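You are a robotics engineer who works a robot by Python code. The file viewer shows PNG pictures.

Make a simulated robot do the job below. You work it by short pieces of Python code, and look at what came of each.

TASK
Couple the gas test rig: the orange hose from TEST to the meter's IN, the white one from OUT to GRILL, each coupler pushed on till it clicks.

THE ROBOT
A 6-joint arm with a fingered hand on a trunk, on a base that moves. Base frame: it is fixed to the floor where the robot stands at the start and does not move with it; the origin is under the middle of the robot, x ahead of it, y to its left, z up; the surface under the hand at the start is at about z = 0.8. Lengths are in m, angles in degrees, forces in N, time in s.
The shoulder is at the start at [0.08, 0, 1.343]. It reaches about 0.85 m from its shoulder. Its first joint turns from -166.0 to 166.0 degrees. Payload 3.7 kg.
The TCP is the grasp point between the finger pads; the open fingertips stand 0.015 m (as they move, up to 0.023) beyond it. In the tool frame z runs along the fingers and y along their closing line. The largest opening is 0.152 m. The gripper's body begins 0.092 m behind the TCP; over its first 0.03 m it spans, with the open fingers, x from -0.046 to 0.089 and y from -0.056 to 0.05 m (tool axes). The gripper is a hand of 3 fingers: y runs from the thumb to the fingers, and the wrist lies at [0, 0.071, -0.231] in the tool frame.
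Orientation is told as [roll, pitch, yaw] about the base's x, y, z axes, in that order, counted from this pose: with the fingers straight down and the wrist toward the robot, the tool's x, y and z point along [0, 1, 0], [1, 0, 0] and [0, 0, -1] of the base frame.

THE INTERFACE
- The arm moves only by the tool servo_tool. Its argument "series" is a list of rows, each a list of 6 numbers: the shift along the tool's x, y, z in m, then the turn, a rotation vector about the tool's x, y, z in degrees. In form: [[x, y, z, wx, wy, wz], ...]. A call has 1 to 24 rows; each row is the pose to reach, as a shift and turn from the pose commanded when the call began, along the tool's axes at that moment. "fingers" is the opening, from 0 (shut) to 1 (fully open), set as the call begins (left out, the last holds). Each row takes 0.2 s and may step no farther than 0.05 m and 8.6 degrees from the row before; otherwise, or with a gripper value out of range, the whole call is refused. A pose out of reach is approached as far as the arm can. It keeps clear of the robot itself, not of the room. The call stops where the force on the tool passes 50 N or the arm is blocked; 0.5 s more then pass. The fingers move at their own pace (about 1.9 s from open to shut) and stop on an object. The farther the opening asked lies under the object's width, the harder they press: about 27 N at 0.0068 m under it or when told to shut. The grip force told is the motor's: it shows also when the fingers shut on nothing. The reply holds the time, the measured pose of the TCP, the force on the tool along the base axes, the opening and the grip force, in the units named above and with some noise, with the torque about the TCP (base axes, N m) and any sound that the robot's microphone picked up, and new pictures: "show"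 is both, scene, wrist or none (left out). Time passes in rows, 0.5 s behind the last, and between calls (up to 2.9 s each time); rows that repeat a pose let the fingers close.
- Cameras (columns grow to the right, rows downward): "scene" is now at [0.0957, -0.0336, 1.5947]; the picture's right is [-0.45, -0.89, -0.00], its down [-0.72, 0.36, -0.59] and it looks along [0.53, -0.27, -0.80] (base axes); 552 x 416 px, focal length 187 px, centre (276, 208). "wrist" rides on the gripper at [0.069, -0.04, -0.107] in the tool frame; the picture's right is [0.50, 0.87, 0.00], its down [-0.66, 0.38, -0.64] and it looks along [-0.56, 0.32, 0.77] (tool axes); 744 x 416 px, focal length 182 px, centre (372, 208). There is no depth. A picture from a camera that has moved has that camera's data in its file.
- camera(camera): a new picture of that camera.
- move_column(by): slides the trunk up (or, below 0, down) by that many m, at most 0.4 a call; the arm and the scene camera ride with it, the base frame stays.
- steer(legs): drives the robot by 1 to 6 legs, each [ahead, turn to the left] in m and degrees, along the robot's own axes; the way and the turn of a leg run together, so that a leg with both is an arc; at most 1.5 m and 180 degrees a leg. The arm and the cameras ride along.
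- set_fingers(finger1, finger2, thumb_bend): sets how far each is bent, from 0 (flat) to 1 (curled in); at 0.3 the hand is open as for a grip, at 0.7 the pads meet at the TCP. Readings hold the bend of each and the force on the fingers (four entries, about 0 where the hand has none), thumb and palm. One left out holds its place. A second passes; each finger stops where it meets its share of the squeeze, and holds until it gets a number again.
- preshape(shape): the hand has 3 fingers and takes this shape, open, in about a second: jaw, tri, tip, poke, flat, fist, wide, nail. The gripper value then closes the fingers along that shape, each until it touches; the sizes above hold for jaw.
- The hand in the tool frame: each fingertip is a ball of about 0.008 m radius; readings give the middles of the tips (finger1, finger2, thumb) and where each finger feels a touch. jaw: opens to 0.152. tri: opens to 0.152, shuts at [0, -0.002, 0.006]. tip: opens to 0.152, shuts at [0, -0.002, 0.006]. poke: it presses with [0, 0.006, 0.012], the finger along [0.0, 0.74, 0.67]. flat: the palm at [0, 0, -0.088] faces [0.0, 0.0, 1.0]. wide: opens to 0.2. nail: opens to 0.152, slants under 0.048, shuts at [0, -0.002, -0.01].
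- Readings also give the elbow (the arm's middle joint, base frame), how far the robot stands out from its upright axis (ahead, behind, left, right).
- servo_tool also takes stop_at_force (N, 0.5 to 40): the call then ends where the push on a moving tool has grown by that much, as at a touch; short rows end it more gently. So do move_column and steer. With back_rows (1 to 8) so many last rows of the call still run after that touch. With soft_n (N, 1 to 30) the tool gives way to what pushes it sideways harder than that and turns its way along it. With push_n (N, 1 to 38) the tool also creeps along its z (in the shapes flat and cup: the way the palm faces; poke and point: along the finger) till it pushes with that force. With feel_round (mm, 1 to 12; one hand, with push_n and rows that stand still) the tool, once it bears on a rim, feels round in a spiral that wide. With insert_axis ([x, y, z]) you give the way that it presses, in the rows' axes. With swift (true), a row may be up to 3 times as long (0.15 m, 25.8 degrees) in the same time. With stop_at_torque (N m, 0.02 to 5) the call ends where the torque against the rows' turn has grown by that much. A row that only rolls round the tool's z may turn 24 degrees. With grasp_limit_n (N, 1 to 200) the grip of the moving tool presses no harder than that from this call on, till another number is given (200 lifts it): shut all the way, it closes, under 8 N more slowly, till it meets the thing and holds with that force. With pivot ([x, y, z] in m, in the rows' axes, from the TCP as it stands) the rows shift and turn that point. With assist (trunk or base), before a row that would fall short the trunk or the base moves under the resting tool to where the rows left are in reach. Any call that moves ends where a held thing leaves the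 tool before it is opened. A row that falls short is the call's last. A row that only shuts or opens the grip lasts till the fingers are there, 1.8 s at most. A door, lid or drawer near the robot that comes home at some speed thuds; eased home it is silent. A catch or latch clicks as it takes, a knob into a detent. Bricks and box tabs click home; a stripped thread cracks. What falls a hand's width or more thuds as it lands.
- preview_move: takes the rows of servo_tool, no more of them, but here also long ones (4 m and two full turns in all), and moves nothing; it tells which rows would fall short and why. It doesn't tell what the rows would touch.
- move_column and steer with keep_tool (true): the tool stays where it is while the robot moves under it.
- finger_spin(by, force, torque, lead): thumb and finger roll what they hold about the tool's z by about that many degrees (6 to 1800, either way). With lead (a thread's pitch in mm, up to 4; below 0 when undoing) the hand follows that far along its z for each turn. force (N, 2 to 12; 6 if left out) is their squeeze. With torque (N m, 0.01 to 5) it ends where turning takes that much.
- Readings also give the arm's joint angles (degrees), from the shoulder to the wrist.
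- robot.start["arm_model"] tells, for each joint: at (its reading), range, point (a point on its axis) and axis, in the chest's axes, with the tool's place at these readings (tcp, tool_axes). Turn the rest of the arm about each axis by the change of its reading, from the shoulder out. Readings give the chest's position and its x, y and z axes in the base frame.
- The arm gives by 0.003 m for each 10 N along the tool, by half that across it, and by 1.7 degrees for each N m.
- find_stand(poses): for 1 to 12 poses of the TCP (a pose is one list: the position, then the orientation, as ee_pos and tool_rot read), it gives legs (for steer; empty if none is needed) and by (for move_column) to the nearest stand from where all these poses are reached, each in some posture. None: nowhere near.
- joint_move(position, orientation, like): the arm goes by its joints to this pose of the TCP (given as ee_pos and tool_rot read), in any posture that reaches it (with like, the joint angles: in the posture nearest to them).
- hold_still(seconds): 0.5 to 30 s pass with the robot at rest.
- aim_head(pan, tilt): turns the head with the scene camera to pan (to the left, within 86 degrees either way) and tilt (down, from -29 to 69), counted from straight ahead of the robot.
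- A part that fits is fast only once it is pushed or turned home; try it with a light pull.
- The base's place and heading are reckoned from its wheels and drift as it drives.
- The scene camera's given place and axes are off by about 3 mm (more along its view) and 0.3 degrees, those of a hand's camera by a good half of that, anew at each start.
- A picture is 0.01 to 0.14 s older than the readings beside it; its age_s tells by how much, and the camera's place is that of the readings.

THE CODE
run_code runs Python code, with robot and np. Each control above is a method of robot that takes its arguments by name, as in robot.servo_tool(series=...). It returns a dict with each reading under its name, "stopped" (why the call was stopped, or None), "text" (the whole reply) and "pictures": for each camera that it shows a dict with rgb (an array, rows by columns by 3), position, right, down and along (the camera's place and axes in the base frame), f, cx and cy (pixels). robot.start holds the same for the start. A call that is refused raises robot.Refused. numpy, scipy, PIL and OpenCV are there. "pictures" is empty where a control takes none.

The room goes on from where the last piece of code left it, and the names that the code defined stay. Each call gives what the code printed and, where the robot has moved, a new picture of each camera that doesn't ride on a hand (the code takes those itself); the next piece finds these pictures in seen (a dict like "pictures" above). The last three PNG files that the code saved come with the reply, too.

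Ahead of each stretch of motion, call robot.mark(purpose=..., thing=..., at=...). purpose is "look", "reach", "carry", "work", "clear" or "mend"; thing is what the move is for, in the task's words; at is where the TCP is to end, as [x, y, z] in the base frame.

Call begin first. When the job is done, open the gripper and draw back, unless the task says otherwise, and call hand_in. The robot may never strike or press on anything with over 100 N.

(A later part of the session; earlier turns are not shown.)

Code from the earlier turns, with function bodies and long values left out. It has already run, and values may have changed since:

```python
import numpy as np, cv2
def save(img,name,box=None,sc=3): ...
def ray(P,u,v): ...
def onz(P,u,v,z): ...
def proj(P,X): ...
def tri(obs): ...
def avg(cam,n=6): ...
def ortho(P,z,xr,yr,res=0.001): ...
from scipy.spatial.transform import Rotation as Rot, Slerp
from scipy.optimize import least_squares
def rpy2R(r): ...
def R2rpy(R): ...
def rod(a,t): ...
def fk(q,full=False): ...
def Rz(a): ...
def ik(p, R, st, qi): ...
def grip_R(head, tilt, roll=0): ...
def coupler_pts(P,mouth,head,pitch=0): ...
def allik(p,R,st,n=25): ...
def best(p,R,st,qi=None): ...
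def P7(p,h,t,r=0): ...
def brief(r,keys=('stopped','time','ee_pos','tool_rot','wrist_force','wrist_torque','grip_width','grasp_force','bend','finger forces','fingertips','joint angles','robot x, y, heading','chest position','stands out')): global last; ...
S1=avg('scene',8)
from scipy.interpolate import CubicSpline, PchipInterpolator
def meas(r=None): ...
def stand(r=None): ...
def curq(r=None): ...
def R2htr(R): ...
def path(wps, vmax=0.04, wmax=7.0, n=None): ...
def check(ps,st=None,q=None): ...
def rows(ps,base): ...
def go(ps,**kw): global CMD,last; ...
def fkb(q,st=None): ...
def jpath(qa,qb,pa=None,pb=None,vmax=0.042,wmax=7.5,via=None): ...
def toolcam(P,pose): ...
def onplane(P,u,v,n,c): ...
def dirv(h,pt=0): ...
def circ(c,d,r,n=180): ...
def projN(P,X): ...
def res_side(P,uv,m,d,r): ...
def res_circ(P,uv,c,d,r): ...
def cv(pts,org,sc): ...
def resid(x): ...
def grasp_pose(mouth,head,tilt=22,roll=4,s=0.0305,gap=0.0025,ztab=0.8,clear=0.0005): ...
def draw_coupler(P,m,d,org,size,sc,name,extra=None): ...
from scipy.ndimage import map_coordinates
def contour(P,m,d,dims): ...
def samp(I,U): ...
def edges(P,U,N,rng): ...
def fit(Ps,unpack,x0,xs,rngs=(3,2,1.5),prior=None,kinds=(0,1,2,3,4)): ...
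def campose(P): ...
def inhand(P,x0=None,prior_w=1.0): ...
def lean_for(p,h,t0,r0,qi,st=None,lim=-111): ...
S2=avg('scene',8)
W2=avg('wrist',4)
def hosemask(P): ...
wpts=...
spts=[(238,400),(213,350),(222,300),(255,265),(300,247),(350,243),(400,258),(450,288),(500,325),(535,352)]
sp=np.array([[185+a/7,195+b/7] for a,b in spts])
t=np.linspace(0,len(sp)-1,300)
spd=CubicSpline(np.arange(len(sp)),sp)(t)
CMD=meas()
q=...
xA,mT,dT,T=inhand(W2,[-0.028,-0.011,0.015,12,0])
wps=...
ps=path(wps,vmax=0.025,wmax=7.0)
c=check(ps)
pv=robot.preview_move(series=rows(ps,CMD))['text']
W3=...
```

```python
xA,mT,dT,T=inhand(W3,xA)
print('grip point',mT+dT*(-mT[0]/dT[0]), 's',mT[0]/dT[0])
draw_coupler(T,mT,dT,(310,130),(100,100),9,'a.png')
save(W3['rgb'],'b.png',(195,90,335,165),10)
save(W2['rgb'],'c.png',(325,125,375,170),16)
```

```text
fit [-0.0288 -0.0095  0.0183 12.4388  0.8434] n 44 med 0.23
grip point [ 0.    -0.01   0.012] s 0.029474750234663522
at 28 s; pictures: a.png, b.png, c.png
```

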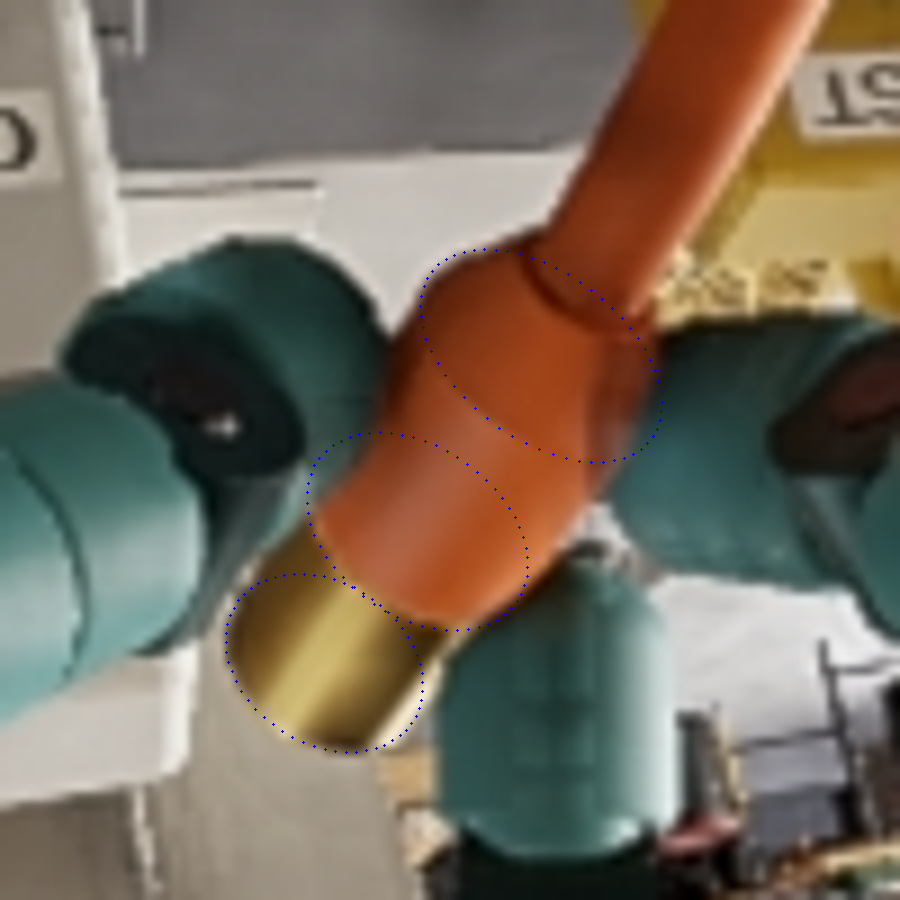

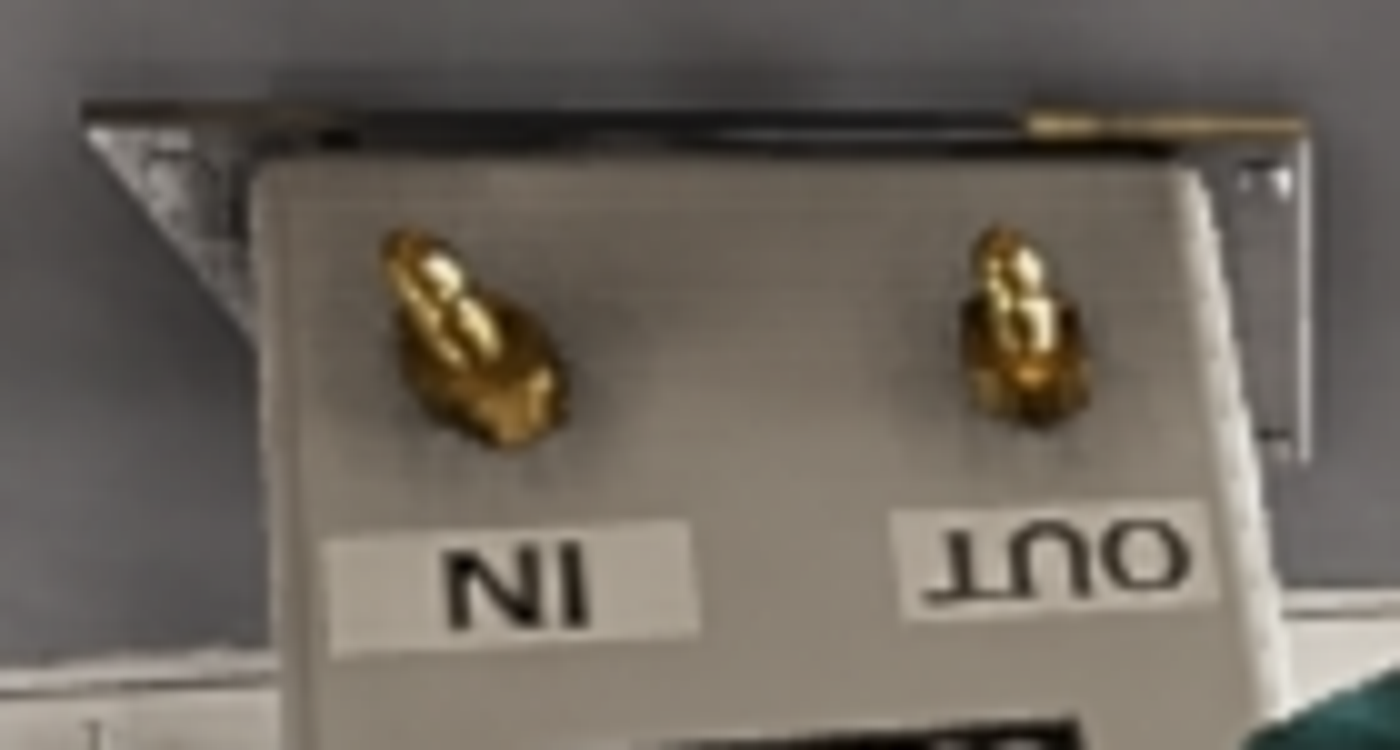

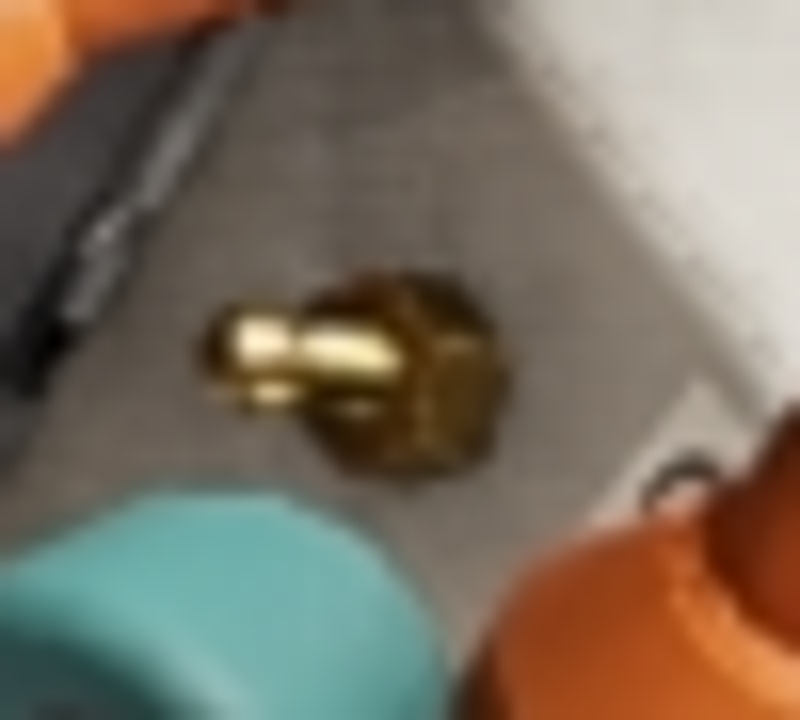

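```python
b=lambda u,v:(195+u/10,90+v/10)
c1=onz(W3,*b(82,102),0.8005);c2=onz(W3,*b(1310,115),0.8005);print(c1,c2,np.degrees(np.arctan2(c2[1]-c1[1],c2[0]-c1[0]))-90)
print('OUT tip',tri([(W3,*b(998,243)),(W2,325+220/16,125+355/16),(S1,185+622/8,195+365/8)]))
print('OUT hex',tri([(W3,*b(1028,362)),(W2,325+420/16,125+378/16)]))
for z in (0.845,0.85,0.855):
    print(z,'IN tip',onz(W3,*b(402,248),z),'IN hexback',onz(W3,*b(495,378),z),'OUT tip',onz(W3,*b(998,243),z),'OUT hexback',onz(W3,*b(1030,365),z))
```

```text
[ 0.7024 -0.4126  0.8005] [ 0.7315 -0.2264  0.8005] -8.885446075217871
OUT tip (array([ 0.7003, -0.2752,  0.8504]), [array([2.1, 1.4]), array([ 1.1, -0.8]), array([0.9, 0.4])])
OUT hex (array([ 0.7286, -0.282 ,  0.8481]), [array([0.1, 0.5]), array([-0.4, -0.3])])
0.845 IN tip [ 0.6903 -0.3607  0.845 ] IN hexback [ 0.7192 -0.364   0.845 ] OUT tip [ 0.703  -0.2786  0.845 ] OUT hexback [ 0.7321 -0.2825  0.845 ]
0.85 IN tip [ 0.6849 -0.3577  0.85  ] IN hexback [ 0.7132 -0.3609  0.85  ] OUT tip [ 0.6973 -0.2774  0.85  ] OUT hexback [ 0.7258 -0.2812  0.85  ]
0.855 IN tip [ 0.6795 -0.3547  0.855 ] IN hexback [ 0.7072 -0.3578  0.855 ] OUT tip [ 0.6917 -0.2762  0.855 ] OUT hexback [ 0.7195 -0.2799  0.855 ]
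at 28 s; pictures: none, as the robot has not moved
```

```python
def tool_for(mouth,d,mT,dT,roll=0):
    # tool pose that puts the held coupler's mouth at mouth, its axis along d
    h=np.degrees(np.arctan2(d[1],d[0]));pt=np.degrees(np.arcsin(d[2]))
    R=grip_R(h,np.degrees(np.arcsin(dT[2]))+pt,0)
    v=R@dT;ax=np.cross(v,d);s=np.linalg.norm(ax)
    if s>1e-9: R=rod(ax/s,np.arcsin(s))@R
    R=rod(d,np.radians(roll))@R
    return np.array(mouth)-R@mT,R
dM=dirv(-8.9);tipIN=np.array([0.6875,-0.359,0.848])
CMD=meas();a0=R2htr(CMD[1]);print(a0)
pp,Rp=tool_for(tipIN-0.03*dM+[0,0,0.004],dM,mT,dT,5)
a1=R2htr(Rp);print(pp,a1)
wps=[(CMD[0],a0),((0.575,-0.265,0.99),(-12,20,20)),((0.595,-0.32,0.91),(-9,14,10)),(pp,a1)]
ps=path(wps,vmax=0.03,wmax=6.0)
c=check(ps);print(len(ps),c[:,4].min(),c[:,6].max())
r=go(ps)
S4=avg('scene',4);W4=avg('wrist',5);save(S4['rgb'],'s.png',(185,195,365,315),7);save(W4['rgb'],'w.png',None,2)
```

```text
[-21.9  28.3  28.8]
[ 0.6277 -0.3406  0.8645] [-9.7268 12.368   4.9995]
11 -111.0 0.0
time: 30.5
ee_pos: [0.6268, -0.3386, 0.8624]
tool_rot: [-12.4, -5.5, 80.3]
wrist_force: [-0.3, 0.8, -0.9]
wrist_torque: [-0.02, -0.04, -0.02]
grip_width: 0.018
grasp_force: 24.7
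shape: fingers
bend: [0.67, 0.67, 0.66]
finger forces: [12.6, 11.9, 0.0, 0.0, 24.0, 0.0]
fingertips: [[0.0115, 0.0065, 0.007], [-0.0106, 0.0065, 0.0085], [-0.0004, -0.0242, 0.0111]]
touch: [[0.0106, 0.0011, 0.0072], [-0.0105, 0.001, 0.0113], [-0.0003, -0.0196, 0.0111]]
joint angles: [-37.7, 13.6, 0.0, 72.1, -35.8, -77.8, -78.4]
elbow: [0.331, -0.2459, 1.1467]
joints allow a turn about the tool's z of: [270.0, -70.0]
trunk travel left (down, up): [-0.832, 0.008]
robot x, y, heading: [0.1637, -0.1694, -46.0]
stands out: [0.484, 0.268, 0.304, 0.304]
chest position: [0.1623, -0.1701, 1.4719]
chest axes: [[0.6934, -0.7206, 0.0], [0.7206, 0.6934, 0.0], [0.0, 0.0, 1.0]]
head pan, tilt: [29.9, 53.0]
err mm [-0.9147  1.9795 -2.1423] deg [ 0.488  -0.1158  0.0238]
at 30 s; pictures: scene, s.png, w.png
```

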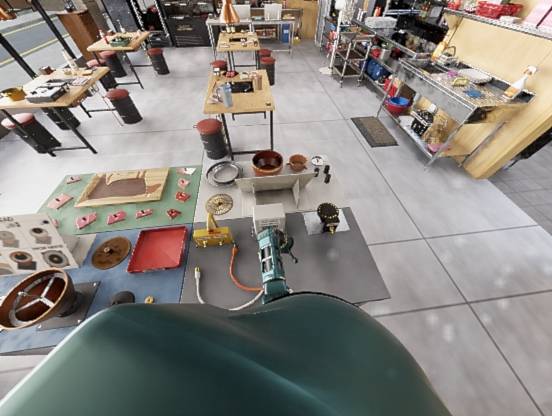

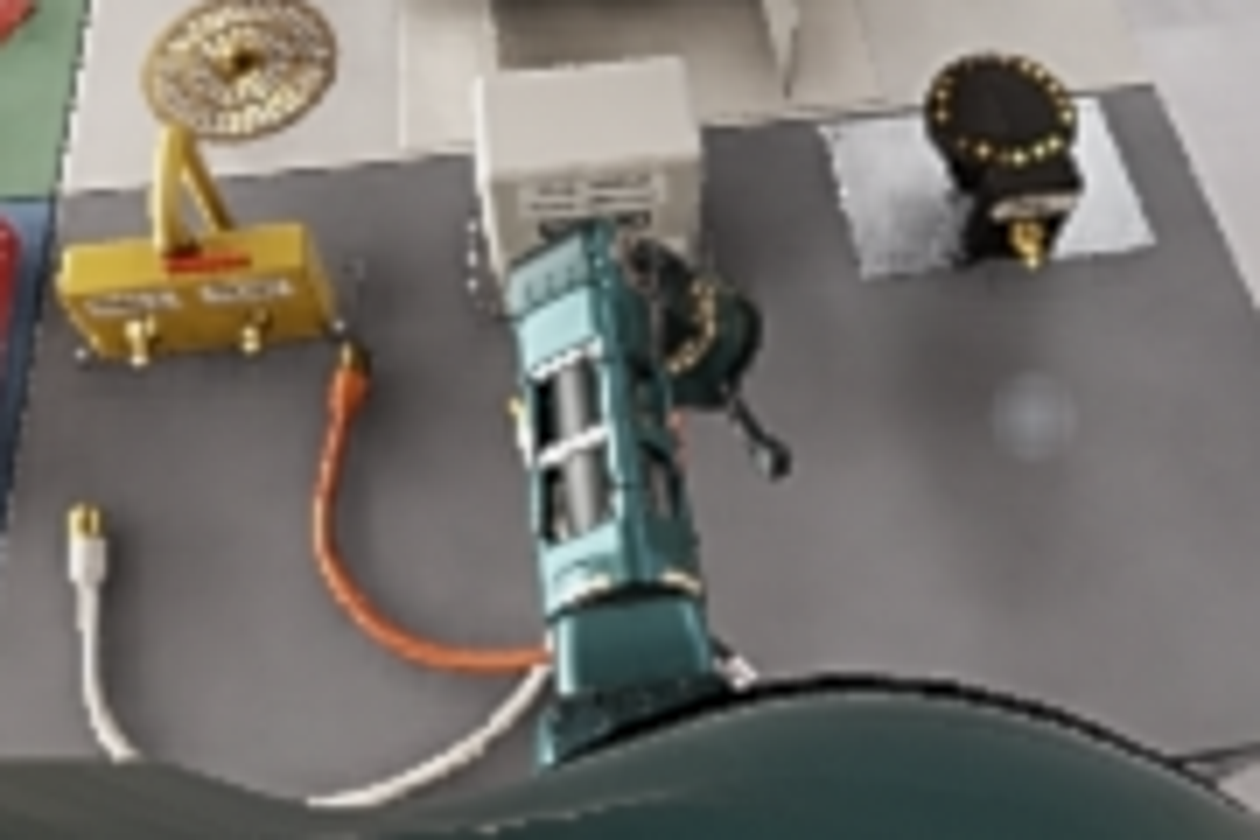

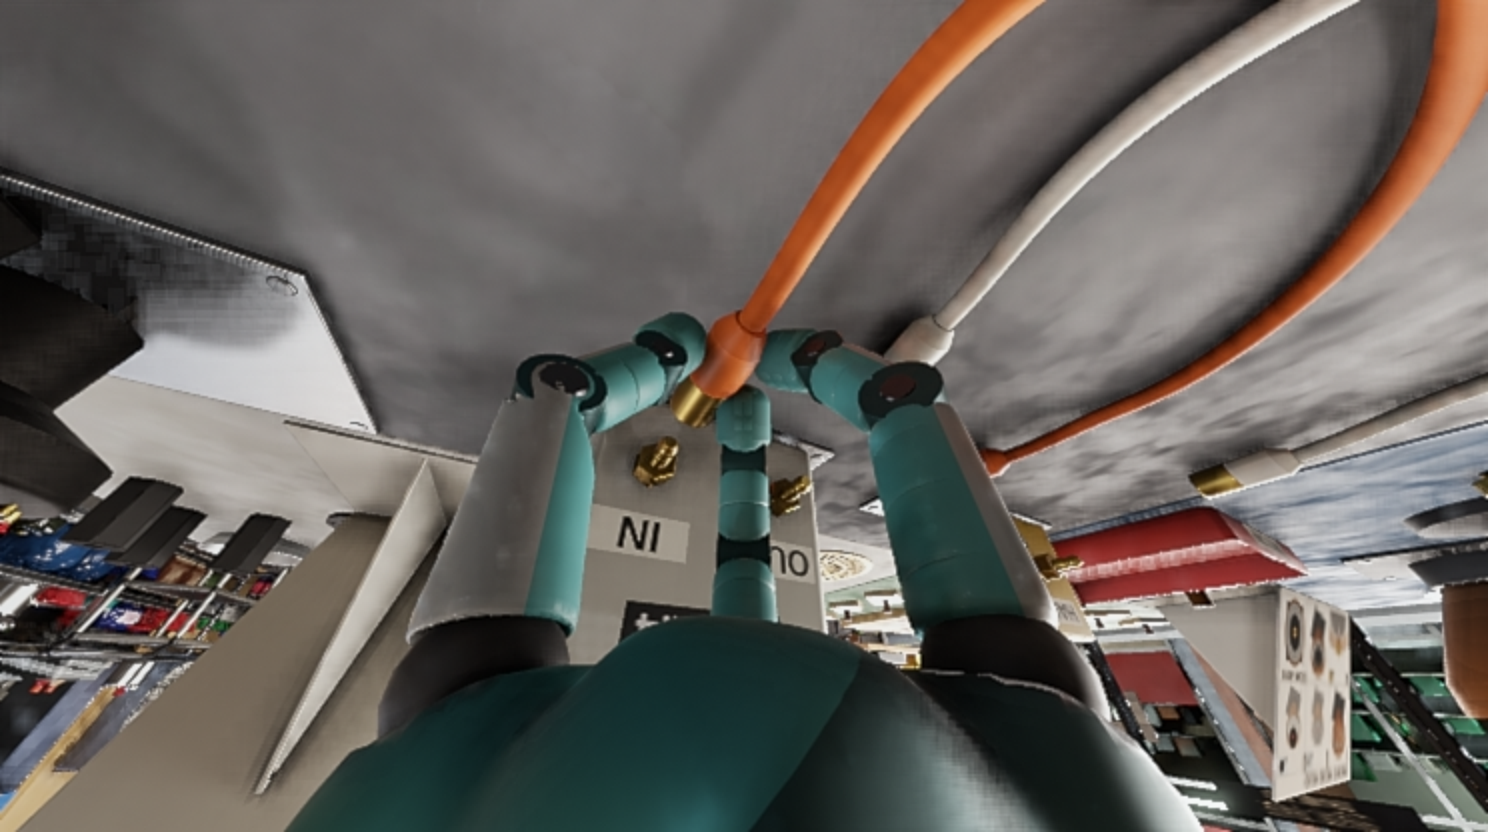

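```python
xA,mT,dT,T=inhand(W4,xA)
print('grip point',mT+dT*(-mT[0]/dT[0]), 's',mT[0]/dT[0])
draw_coupler(T,mT,dT,(295,140),(110,145),8,'a.png')
save(W4['rgb'],'b.png',(305,205,355,255),18)
```

```text
fit [-0.029  -0.0096  0.0195 12.864   0.5   ] n 38 med 0.2
grip point [ 0.     -0.0099  0.0129] s 0.029744145512088403
at 30 s; pictures: a.png, b.png
```

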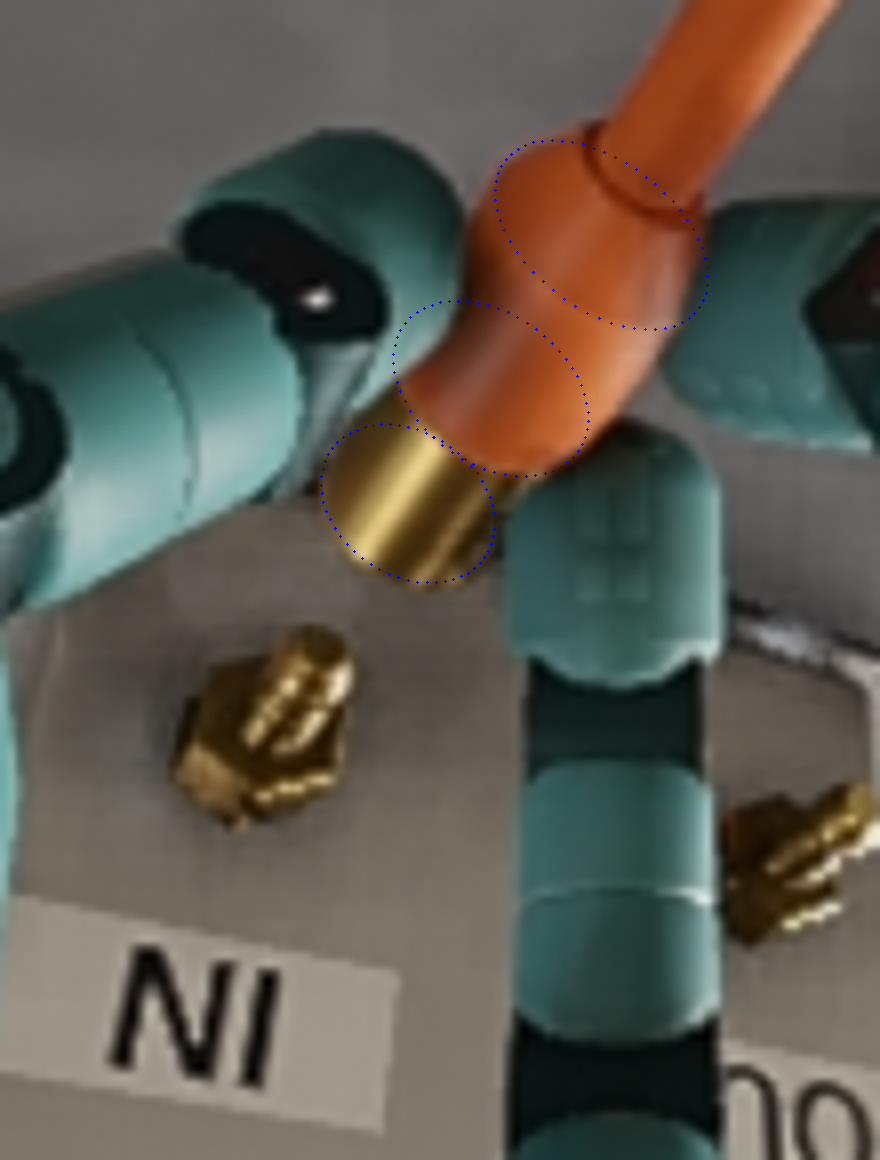

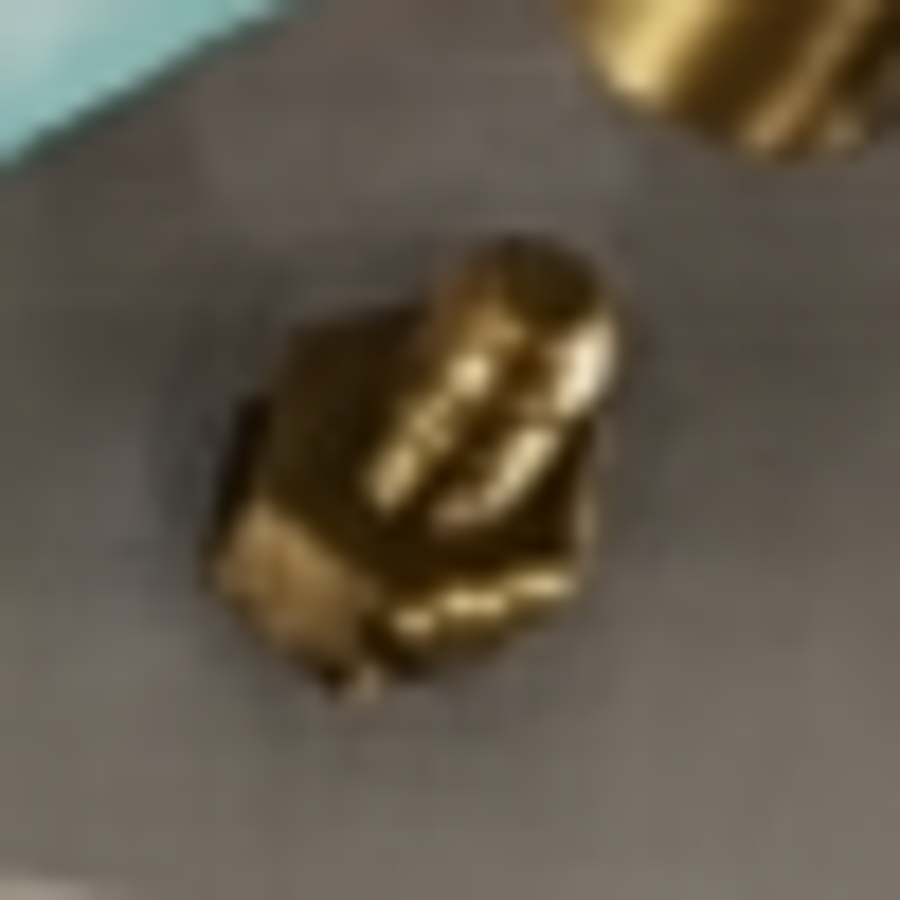

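```python
a4=lambda u,v:(295+u/8,140+v/8);b4=lambda u,v:(305+u/18,205+v/18)
L1,e1_=tri([(W3,*b(690,520)),(W4,*a4(400,972))]);L2,e2_=tri([(W3,*b(702,637)),(W4,*a4(385,1133))]);print(L1,e1_,L2,e2_)
tp,e=tri([(W3,*b(402,248)),(W4,*b4(538,280))]);print('tip',tp,e)
hv,e=tri([(W3,*b(510,452)),(W4,*b4(345,700))]);print('hex top back',hv,e)
face=(L1@dM+L2@dM)/2;print('face',face,'tip',tp@dM,'hv',hv@dM)
print('hex back c',onplane(W4,*b4(386,538),dM,face-0.000),'hex front c',onplane(W4,*b4(428,450),dM,face-0.007))
def now(P):
    p,R=campose(P);return p+R@mT,R@dT
mo,dd=now(W4);print('mouth',mo,dd,np.degrees(np.arctan2(dd[1],dd[0])))
lM=np.cross([0,0,1.],dM);print('tip - mouth (along,left,up)',np.array([(tp-mo)@dM,(tp-mo)@lM,(tp-mo)[2]]))
```

```text
[ 0.7159 -0.3352  0.8797] [array([-0.2,  0.9]), array([ 0.9, -1.2])] [ 0.7158 -0.3351  0.9002] [array([-0.2,  0.6]), array([ 0.7, -0.9])]
tip [ 0.6815 -0.3559  0.8546] [array([-0. ,  0.9]), array([ 0.7, -1. ])]
hex top back [ 0.7128 -0.3597  0.8656] [array([-0.2,  0.8]), array([ 0.9, -1.1])]
face 0.7591191424725638 tip 0.7283445354444359 hv 0.7599021406405192
hex back c [ 0.712  -0.3599  0.8567] hex front c [ 0.7051 -0.3589  0.8542]
mouth [ 0.6584 -0.3513  0.8498] [ 0.987  -0.1609 -0.009 ] -9.25894198874694
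tip - mouth (along,left,up) [ 0.0235 -0.001   0.0048]
at 30 s; pictures: none, as the robot has not moved
```

```python
save(W4['rgb'],'a.png',(375,205,435,295),13)
save(W4['rgb'],'b.png',(0,70,200,230),6)
save(W3['rgb'],'c.png',(0,85,200,175),7)
```

```text
at 30 s; pictures: a.png, b.png, c.png
```

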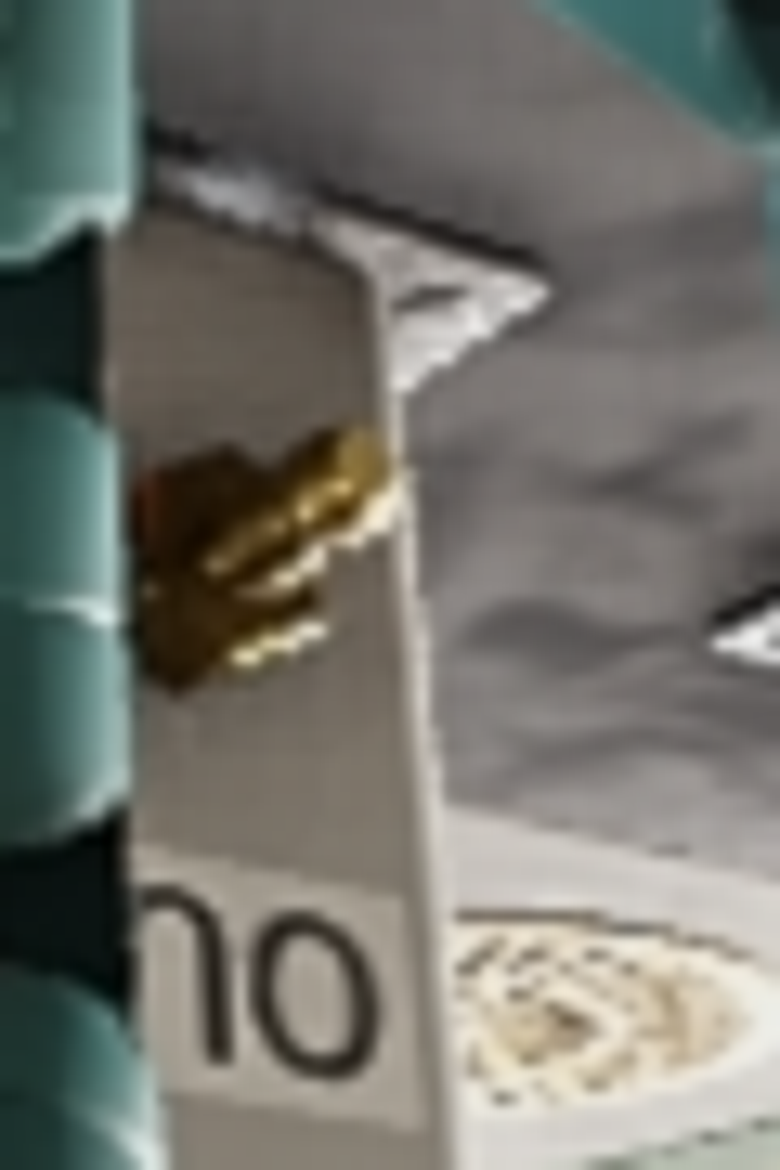

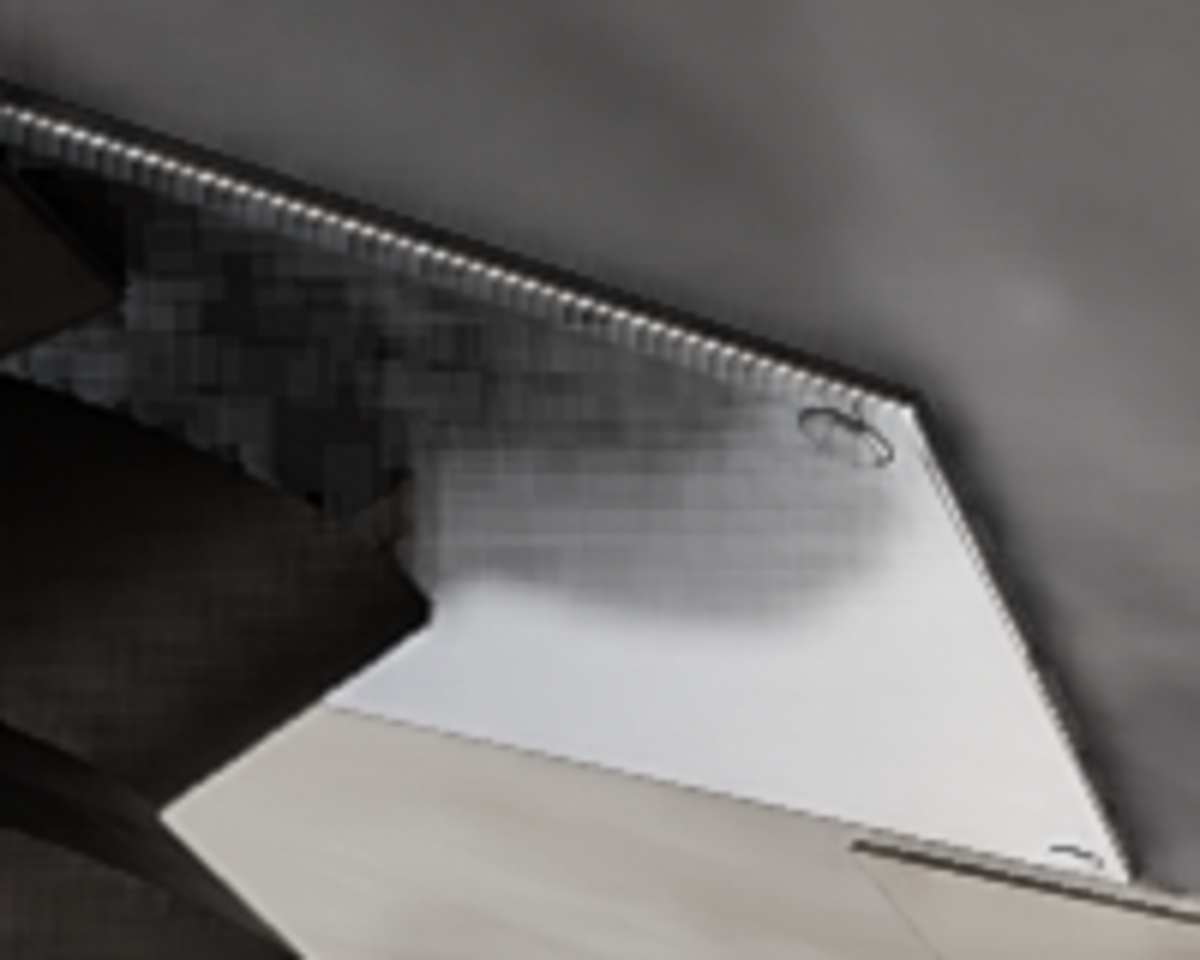

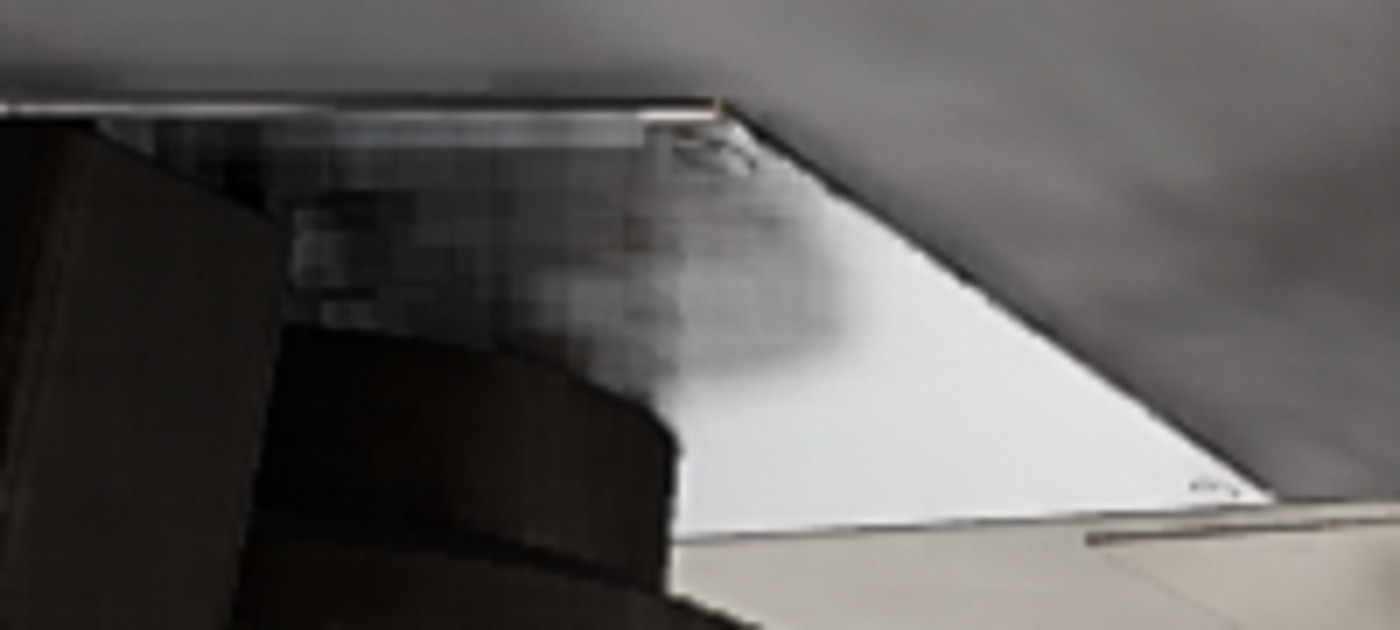

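```python
pairs={'mplate':(b(1308,138),(375+552/13,205+292/13)),'gplate':((725/7,85+118/7),(912/6,70+408/6)),'gback':((1277/7,85+499/7),(1132/6,70+880/6)),'strip':((1088/7,85+541/7),(853/6,70+847/6)),
'OUTlab1':(b(1200,500),(375+402/13,205+895/13)),'OUTlab2':(b(1220,605),(375+420/13,205+1130/13))}
for n,(u,v) in pairs.items(): print(n,tri([(W3,*u),(W4,*v)]))
for z in (0.803,0.8045): print('meter bottom',onz(W4,375+150/13,205+205/13,z)@dM,onz(W4,375+350/13,205+265/13,z)@dM,'W3',onz(W3,*b(500,157),z)@dM,onz(W3,*b(1000,163),z)@dM)
def warp_to(Pa,Pb,zplane=None):
    h,w=Pb['rgb'].shape[:2];u,v=np.meshgrid(np.arange(w)+.5,np.arange(h)+.5)
    d=Pb['along']+Pb['right']*((u-Pb['cx'])/Pb['f'])[...,None]+Pb['down']*((v-Pb['cy'])/Pb['f'])[...,None]
    z=d@Pa['along'];U=Pa['cx']+Pa['f']*(d@Pa['right'])/z;V=Pa['cy']+Pa['f']*(d@Pa['down'])/z;U[z<=0.05]=-9
    return cv2.remap(Pa['rgb'],(U-.5).astype(np.float32),(V-.5).astype(np.float32),cv2.INTER_CUBIC),U,V
def match(Pa,Pb):
    A,U,V=warp_to(Pa,Pb);sift=cv2.SIFT_create(contrastThreshold=0.02)
    g=lambda I:cv2.resize(cv2.cvtColor(I,cv2.COLOR_RGB2GRAY),None,fx=2,fy=2,interpolation=cv2.INTER_CUBIC)
    ka,da=sift.detectAndCompute(g(A),None);kb,db=sift.detectAndCompute(g(Pb['rgb']),None)
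    out=[]
    for m,n in cv2.BFMatcher().knnMatch(da,db,k=2):
        if m.distance<0.7*n.distance:
            pa=(np.array(ka[m.queryIdx].pt)+0.25)/2;pb=(np.array(kb[m.trainIdx].pt)+0.25)/2
            ua=np.array([map_coordinates(M,[[pa[1]-.5],[pa[0]-.5]],order=1)[0] for M in (U,V)])
            X,e=tri([(Pa,*ua),(Pb,*pb)])
            if np.abs(e).max()<3 and (X-Pb['position'])@Pb['along']>0.05: out.append((ua,pb,X,e))
    return out
M34=match(W3,W4);M23=match(W2,W3);M24=match(W2,W4)
print(len(M34),len(M23),len(M24))
for m in M34[::3]: print(m[0].round(),m[1].round(),m[2].round(2),m[3])
```

```text
mplate (array([ 0.7338, -0.2279,  0.8054]), [array([-0.,  1.]), array([ 0.5, -0.9])])
gplate (array([ 0.6787, -0.5192,  0.8121]), [array([-0.3,  0.4]), array([ 1.1, -0.2])])
gback (array([ 0.8285, -0.5491,  0.8063]), [array([-0.6,  0.5]), array([ 1.5, -0.4])])
strip (array([ 0.8315, -0.603 ,  0.809 ]), [array([-0.4,  0.2]), array([ 1.1, -0.1])])
OUTlab1 (array([ 0.729 , -0.2574,  0.8795]), [array([-0.1,  0.7]), array([ 0.5, -0.9])])
OUTlab2 (array([ 0.7297, -0.2571,  0.8995]), [array([-0.2,  0.8]), array([ 0.6, -1.1])])
meter bottom 0.7736795848688893 0.7728979656206946 W3 0.7657739803722842 0.7666912258618813
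meter bottom 0.7717007549289728 0.7709271991530772 W3 0.7641487966993988 0.7650609875665331
13 10 0
[176. 252.] [ 45. 282.] [ 3.99 -3.3   0.45] [array([-0.2,  0.1]), array([ 0.5, -0. ])]
[162. 207.] [ 90. 251.] [ 1.07 -0.81  0.81] [array([ 0.2, -0.1]), array([-0.3,  0.1])]
[163. 149.] [175. 205.] [ 0.78 -0.54  0.82] [array([ 0.1, -0.1]), array([-0.1,  0.1])]
[633. 165.] [659. 369.] [0.97 0.8  0.99] [array([-1. ,  1.1]), array([ 0.5, -1.2])]
[656. 135.] [666. 337.] [0.94 0.9  0.91] [array([-0.4,  0.5]), array([ 0.1, -0.4])]
at 30 s; pictures: none, as the robot has not moved
```

```python
ps_=[robot.camera(camera='wrist') for i in range(8)]
print(ps_[0]['text'],ps_[0]['taken'])
for p in ps_: P=p['pictures']['wrist'];print(P['position'],P['along'],P['age_s'])
W5=avg('wrist',6)
print(W4['position'],W4['along'],W5['position'],W5['along'])
g=lambda I:cv2.cvtColor(I,cv2.COLOR_RGB2GRAY).astype(np.float32)
for (x0,y0,x1,y1) in [(300,215,356,295),(100,120,190,220),(580,200,700,330)]:
    print(cv2.phaseCorrelate(g(W4['rgb'])[y0:y1,x0:x1],g(W5['rgb'])[y0:y1,x0:x1]))
```

```text
taken 
[ 0.531  -0.3701  0.9484] [ 0.7627  0.2558 -0.5942] 0.03
[ 0.531  -0.3701  0.9484] [ 0.7627  0.2558 -0.5942] 0.03
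[ 0.531  -0.3701  0.9484] [ 0.7627  0.2558 -0.5942] 0.03
[ 0.531  -0.3701  0.9484] [ 0.7627  0.2558 -0.5942] 0.03
[ 0.531  -0.3701  0.9484] [ 0.7627  0.2558 -0.5942] 0.03
[ 0.531  -0.3701  0.9484] [ 0.7627  0.2558 -0.5942] 0.03
[ 0.531  -0.3701  0.9484] [ 0.7627  0.2558 -0.5942] 0.03
[ 0.531  -0.3701  0.9484] [ 0.7627  0.2558 -0.5942] 0.03
[ 0.531  -0.3701  0.9484] [ 0.7627  0.2558 -0.5942] [ 0.531  -0.3701  0.9484] [ 0.7627  0.2558 -0.5942]
((0.0032567835901211595, -0.004821664181307028), 0.9991151421268781)
((0.006358686999774932, -0.005570581844601463), 0.9937384333080715)
((-0.0011524866880492368, 0.4993663516905258), 0.9973150375742971)
at 30 s; pictures: none, as the robot has not moved
```

```python
tipIN=onplane(W4,*b4(538,280),dM,0.740);print(tipIN,'tip - mouth',np.array([(tipIN-mo)@dM,(tipIN-mo)@lM,(tipIN-mo)[2]]))
def step(dp,n=None,R=None,**kw):
    # shift (base frame) from the pose now commanded
    global CMD
    p,R0_=CMD;n=n or max(2,int(np.ceil(np.linalg.norm(dp)/0.005)))
    R=R0_ if R is None else R
    sl=Slerp([0,1],Rot.from_matrix([R0_,R]))
    return go([(p+np.array(dp)*(i+1)/n,sl((i+1)/n).as_matrix()) for i in range(n)],**kw)
dv=tipIN-mo; dv-= (dv@dM)*dM
r=step(0.020*dM+dv,n=4,stop_at_force=4)
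W5=avg('wrist',3)
xA,mT,dT,T=inhand(W5,xA)
draw_coupler(T,mT,dT,(295,140),(110,145),8,'a.png')
save(W5['rgb'],'b.png',(305,195,365,255),16)
```

```text
[ 0.6934 -0.3553  0.8486] tip - mouth [ 0.0352  0.0014 -0.0012]
time: 31.7
ee_pos: [0.6473, -0.3418, 0.8623]
tool_rot: [-12.5, -5.5, 80.3]
wrist_force: [0.4, 0.3, -0.2]
wrist_torque: [0.0, -0.05, -0.04]
grip_width: 0.018
grasp_force: 24.3
shape: fingers
bend: [0.67, 0.67, 0.66]
finger forces: [12.5, 12.1, 0.1, 0.0, 24.0, 0.0]
fingertips: [[0.0115, 0.0065, 0.007], [-0.0106, 0.0065, 0.0085], [-0.0004, -0.0242, 0.0111]]
touch: [[0.0116, 0.0009, 0.0067], [-0.0104, 0.0012, 0.0108], [0.0001, -0.0198, 0.0111]]
joint angles: [-37.7, 17.5, 0.0, 66.3, -36.1, -76.2, -77.2]
elbow: [0.353, -0.2458, 1.1549]
joints allow a turn about the tool's z of: [270.0, -70.0]
trunk travel left (down, up): [-0.832, 0.008]
robot x, y, heading: [0.1637, -0.1694, -46.0]
stands out: [0.5, 0.268, 0.304, 0.304]
chest position: [0.1635, -0.1694, 1.4719]
chest axes: [[0.6934, -0.7206, -0.0003], [0.7206, 0.6934, -0.0002], [0.0003, 0.0, 1.0]]
head pan, tilt: [29.9, 53.0]
err mm [-0.3961  0.4546 -0.993 ] deg [ 0.4712 -0.214   0.0147]
fit [-0.0293 -0.0093  0.0192 12.203   0.961 ] n 40 med 0.18
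at 32 s; pictures: scene, a.png, b.png
```

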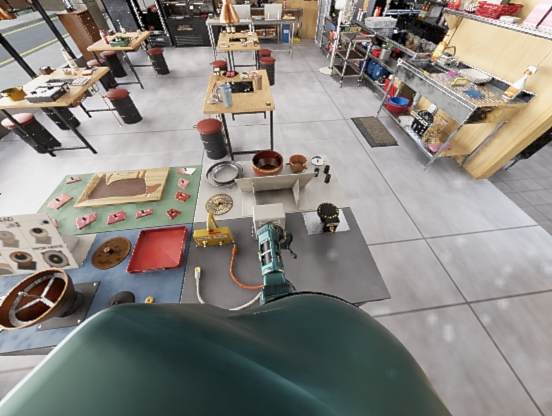

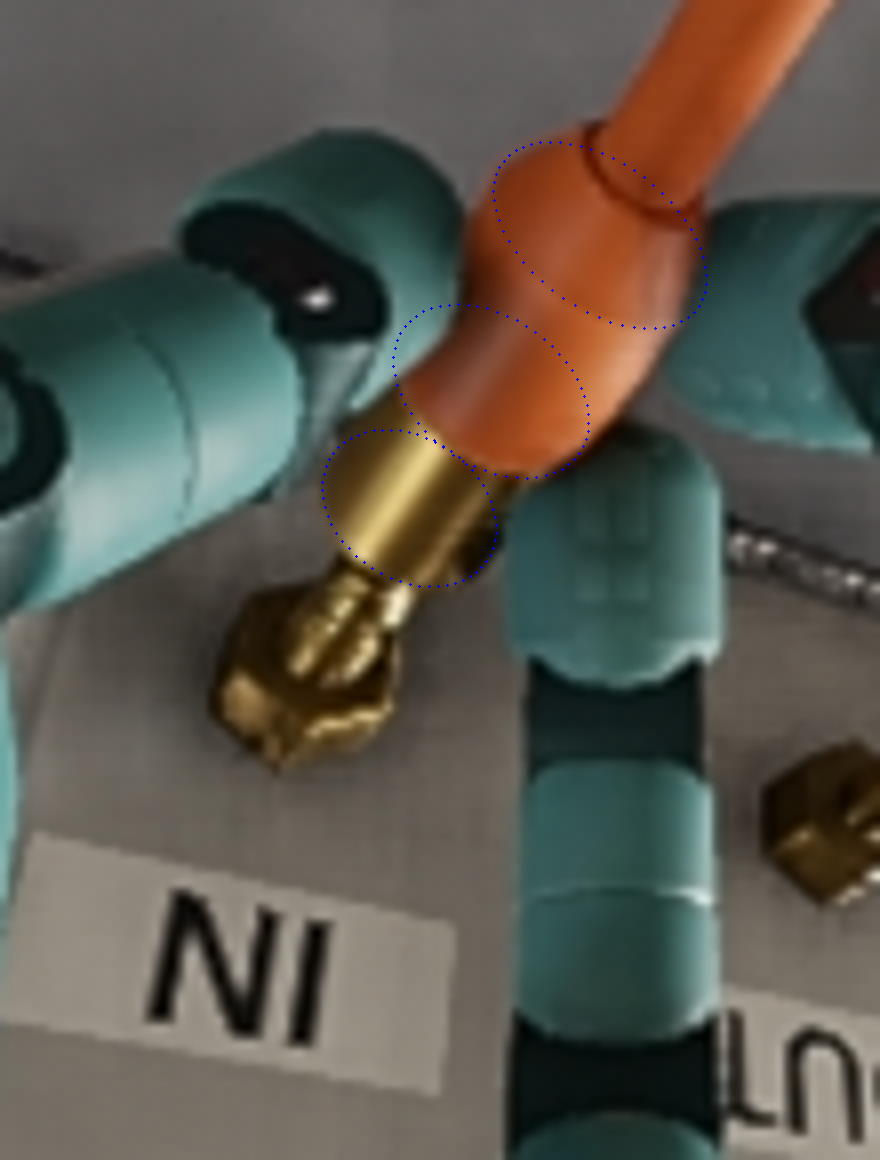

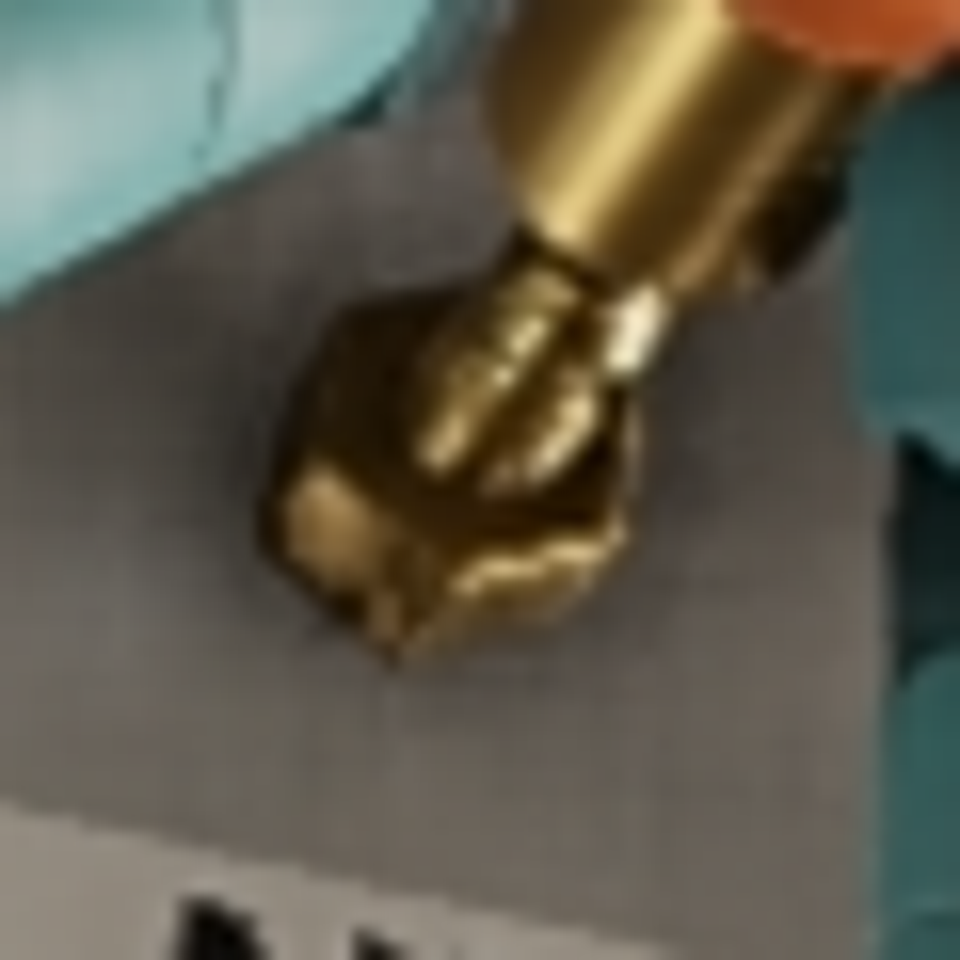

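```python
def plane_fit(Pa,Pb,box,n,c0,free_rot=True):
    x0,y0,x1,y1=box;u,v=np.meshgrid(np.arange(x0,x1,0.5),np.arange(y0,y1,0.5))
    gA=cv2.GaussianBlur(g(Pa['rgb']),(0,0),0.7);gB=cv2.GaussianBlur(g(Pb['rgb']),(0,0),0.7)
    A=map_coordinates(gA,[v-.5,u-.5],order=3).ravel()
    D=(Pa['along']+Pa['right']*((u-Pa['cx'])/Pa['f'])[...,None]+Pa['down']*((v-Pa['cy'])/Pa['f'])[...,None]).reshape(-1,3)
    def f(x):
        X=Pa['position']+D*((x[0]-Pa['position']@n)/(D@n))[:,None];U=projN(Pb,X)+(x[3:5] if free_rot else 0)
        B=map_coordinates(gB,[U[:,1]-.5,U[:,0]-.5],order=3)
        return B*x[1]+x[2]-A
    s=least_squares(f,[c0,1,0,0,0],x_scale=[.003,.1,5,.5,.5],loss='soft_l1',f_scale=5,diff_step=None)
    return s.x,np.abs(s.fun).mean()
for fr in (False,True): print(plane_fit(W4,W5,(298,250,352,288),dM,0.768,fr))
print(tri([(W4,*a4(400,972)),(W5,*a4(457,925))]),tri([(W4,*a4(385,1133)),(W5,*a4(440,1095))]))
mo,dd=now(W5);print('mouth',mo,mo@dM,dd)
b5=lambda u,v:(305+u/16,195+v/16)
for face in (0.765,0.772,0.778):
    hc=onplane(W5,*b5(468,412),dM,face-0.0075);tp=onplane(W5,*b5(597,240),dM,face-0.031)
    print(face,'hex',np.array([(hc-mo)@dM,(hc-mo)@lM,(hc-mo)[2]]),'tip',np.array([(tp-mo)@dM,(tp-mo)@lM,(tp-mo)[2]]))
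```

```text
(array([ 0.8182,  0.8236, 30.7577,  0.    ,  0.    ]), np.float64(10.790111994479535))
(array([ 0.7994,  0.956 , 15.0891, -0.5204, -1.9892]), np.float64(4.6669941296810515))
(array([ 0.7314, -0.3338,  0.8748]), [array([-0.5, -0.6]), array([0.5, 0.7])]) (array([ 0.7459, -0.3307,  0.8926]), [array([-0.5, -0.8]), array([0.6, 0.9])])
mouth [ 0.6783 -0.3556  0.8491] 0.7251863641466337 [ 0.9881 -0.154   0.0034]
0.765 hex [ 0.0323 -0.0001  0.0005] tip [ 0.0088 -0.0003  0.0019]
0.772 hex [ 0.0393  0.0016 -0.0039] tip [ 0.0158  0.0017 -0.0032]
0.778 hex [ 0.0453  0.0031 -0.0077] tip [ 0.0218  0.0034 -0.0076]
at 32 s; pictures: none, as the robot has not moved
```

```python
save(W5['rgb'],'a.png',(375,195,435,285),13)
```

```text
at 32 s; pictures: a.png
```

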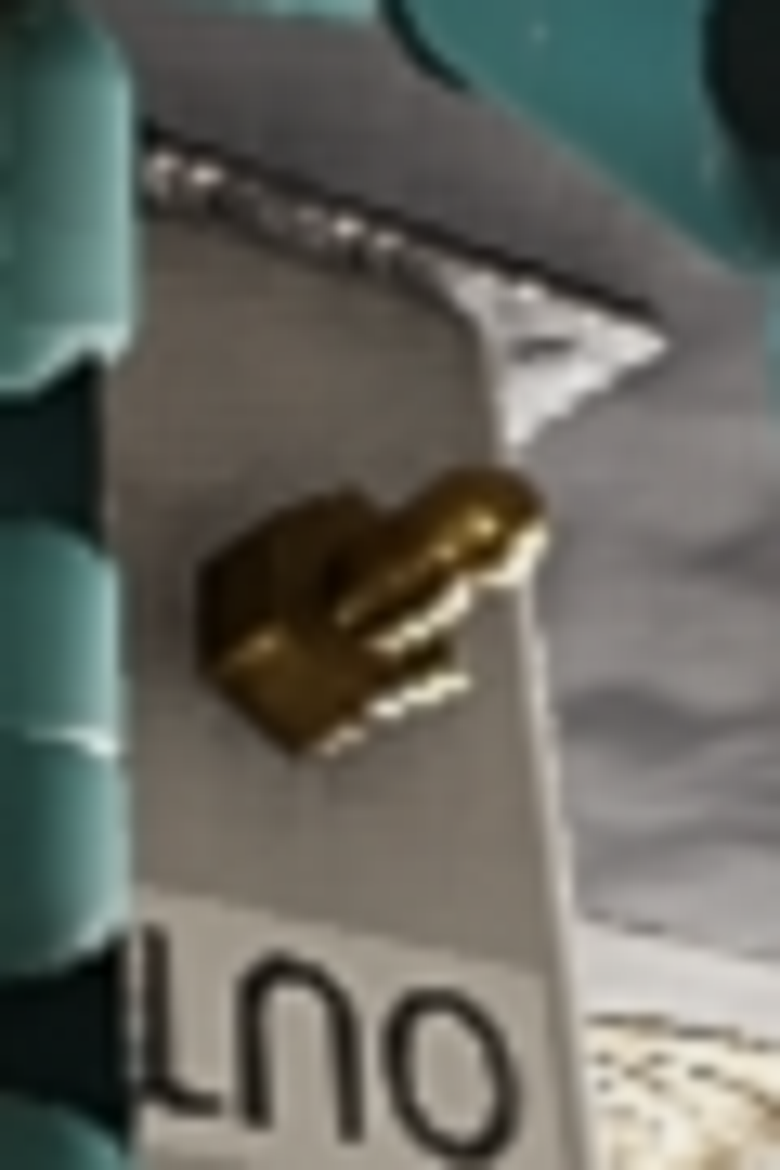

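```python
a5=lambda u,v:(375+u/13,195+v/13)
print('bottom',[onz(W5,*a5(*uv),0.8045)@dM for uv in ((150,210),(300,258),(440,303))],'plate edge',[onz(W5,*a5(*uv),0.8015)@dM for uv in ((150,122),(400,205),(650,305))])
print('W3 plate edge',onz(W3,*b(82,102),0.8015)@dM,onz(W3,*b(1310,115),0.8015)@dM,'W4',onz(W4,375+150/13,205+125/13,0.8015)@dM,onz(W4,375+520/13,205+255/13,0.8015)@dM)
for face in (0.765,0.772,0.778):
    A=onplane(W5,*b5(397,665),dM,face);B=onplane(W5,*a5(297,762),dM,face);print(face,A,B,np.linalg.norm(A-B))
A=onplane(W3,*b(510,452),dM,0.7645);B=onplane(W3,*b(1040,428),dM,0.7645);print('W3',A,B,np.linalg.norm(A-B))
print('W3 tips',onplane(W3,*b(402,248),dM,0.7645-0.030),onplane(W3,*b(998,243),dM,0.7645-0.030))
```

```text
bottom [np.float64(0.7698740947455452), np.float64(0.7692609904935942), np.float64(0.7686910097674866)] plate edge [np.float64(0.7605181230963207), np.float64(0.7594078435511897), np.float64(0.7607814936102971)]
W3 plate edge 0.756706010450604 0.7566583092922913 W4 0.7618902916732799 0.7629050275116388
0.765 [ 0.7177 -0.3617  0.8639] [ 0.7303 -0.2813  0.8638] 0.08130569296082853
0.772 [ 0.7249 -0.3611  0.8603] [ 0.738  -0.2773  0.8602] 0.08479719997367623
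0.778 [ 0.731  -0.3606  0.8572] [ 0.7446 -0.2739  0.8571] 0.08778992027040283
W3 [ 0.7172 -0.3616  0.8606] [ 0.7297 -0.2818  0.8595] 0.08070251434771603
W3 tips [ 0.6872 -0.359   0.8478] [ 0.6999 -0.278   0.8477]
at 32 s; pictures: none, as the robot has not moved
```

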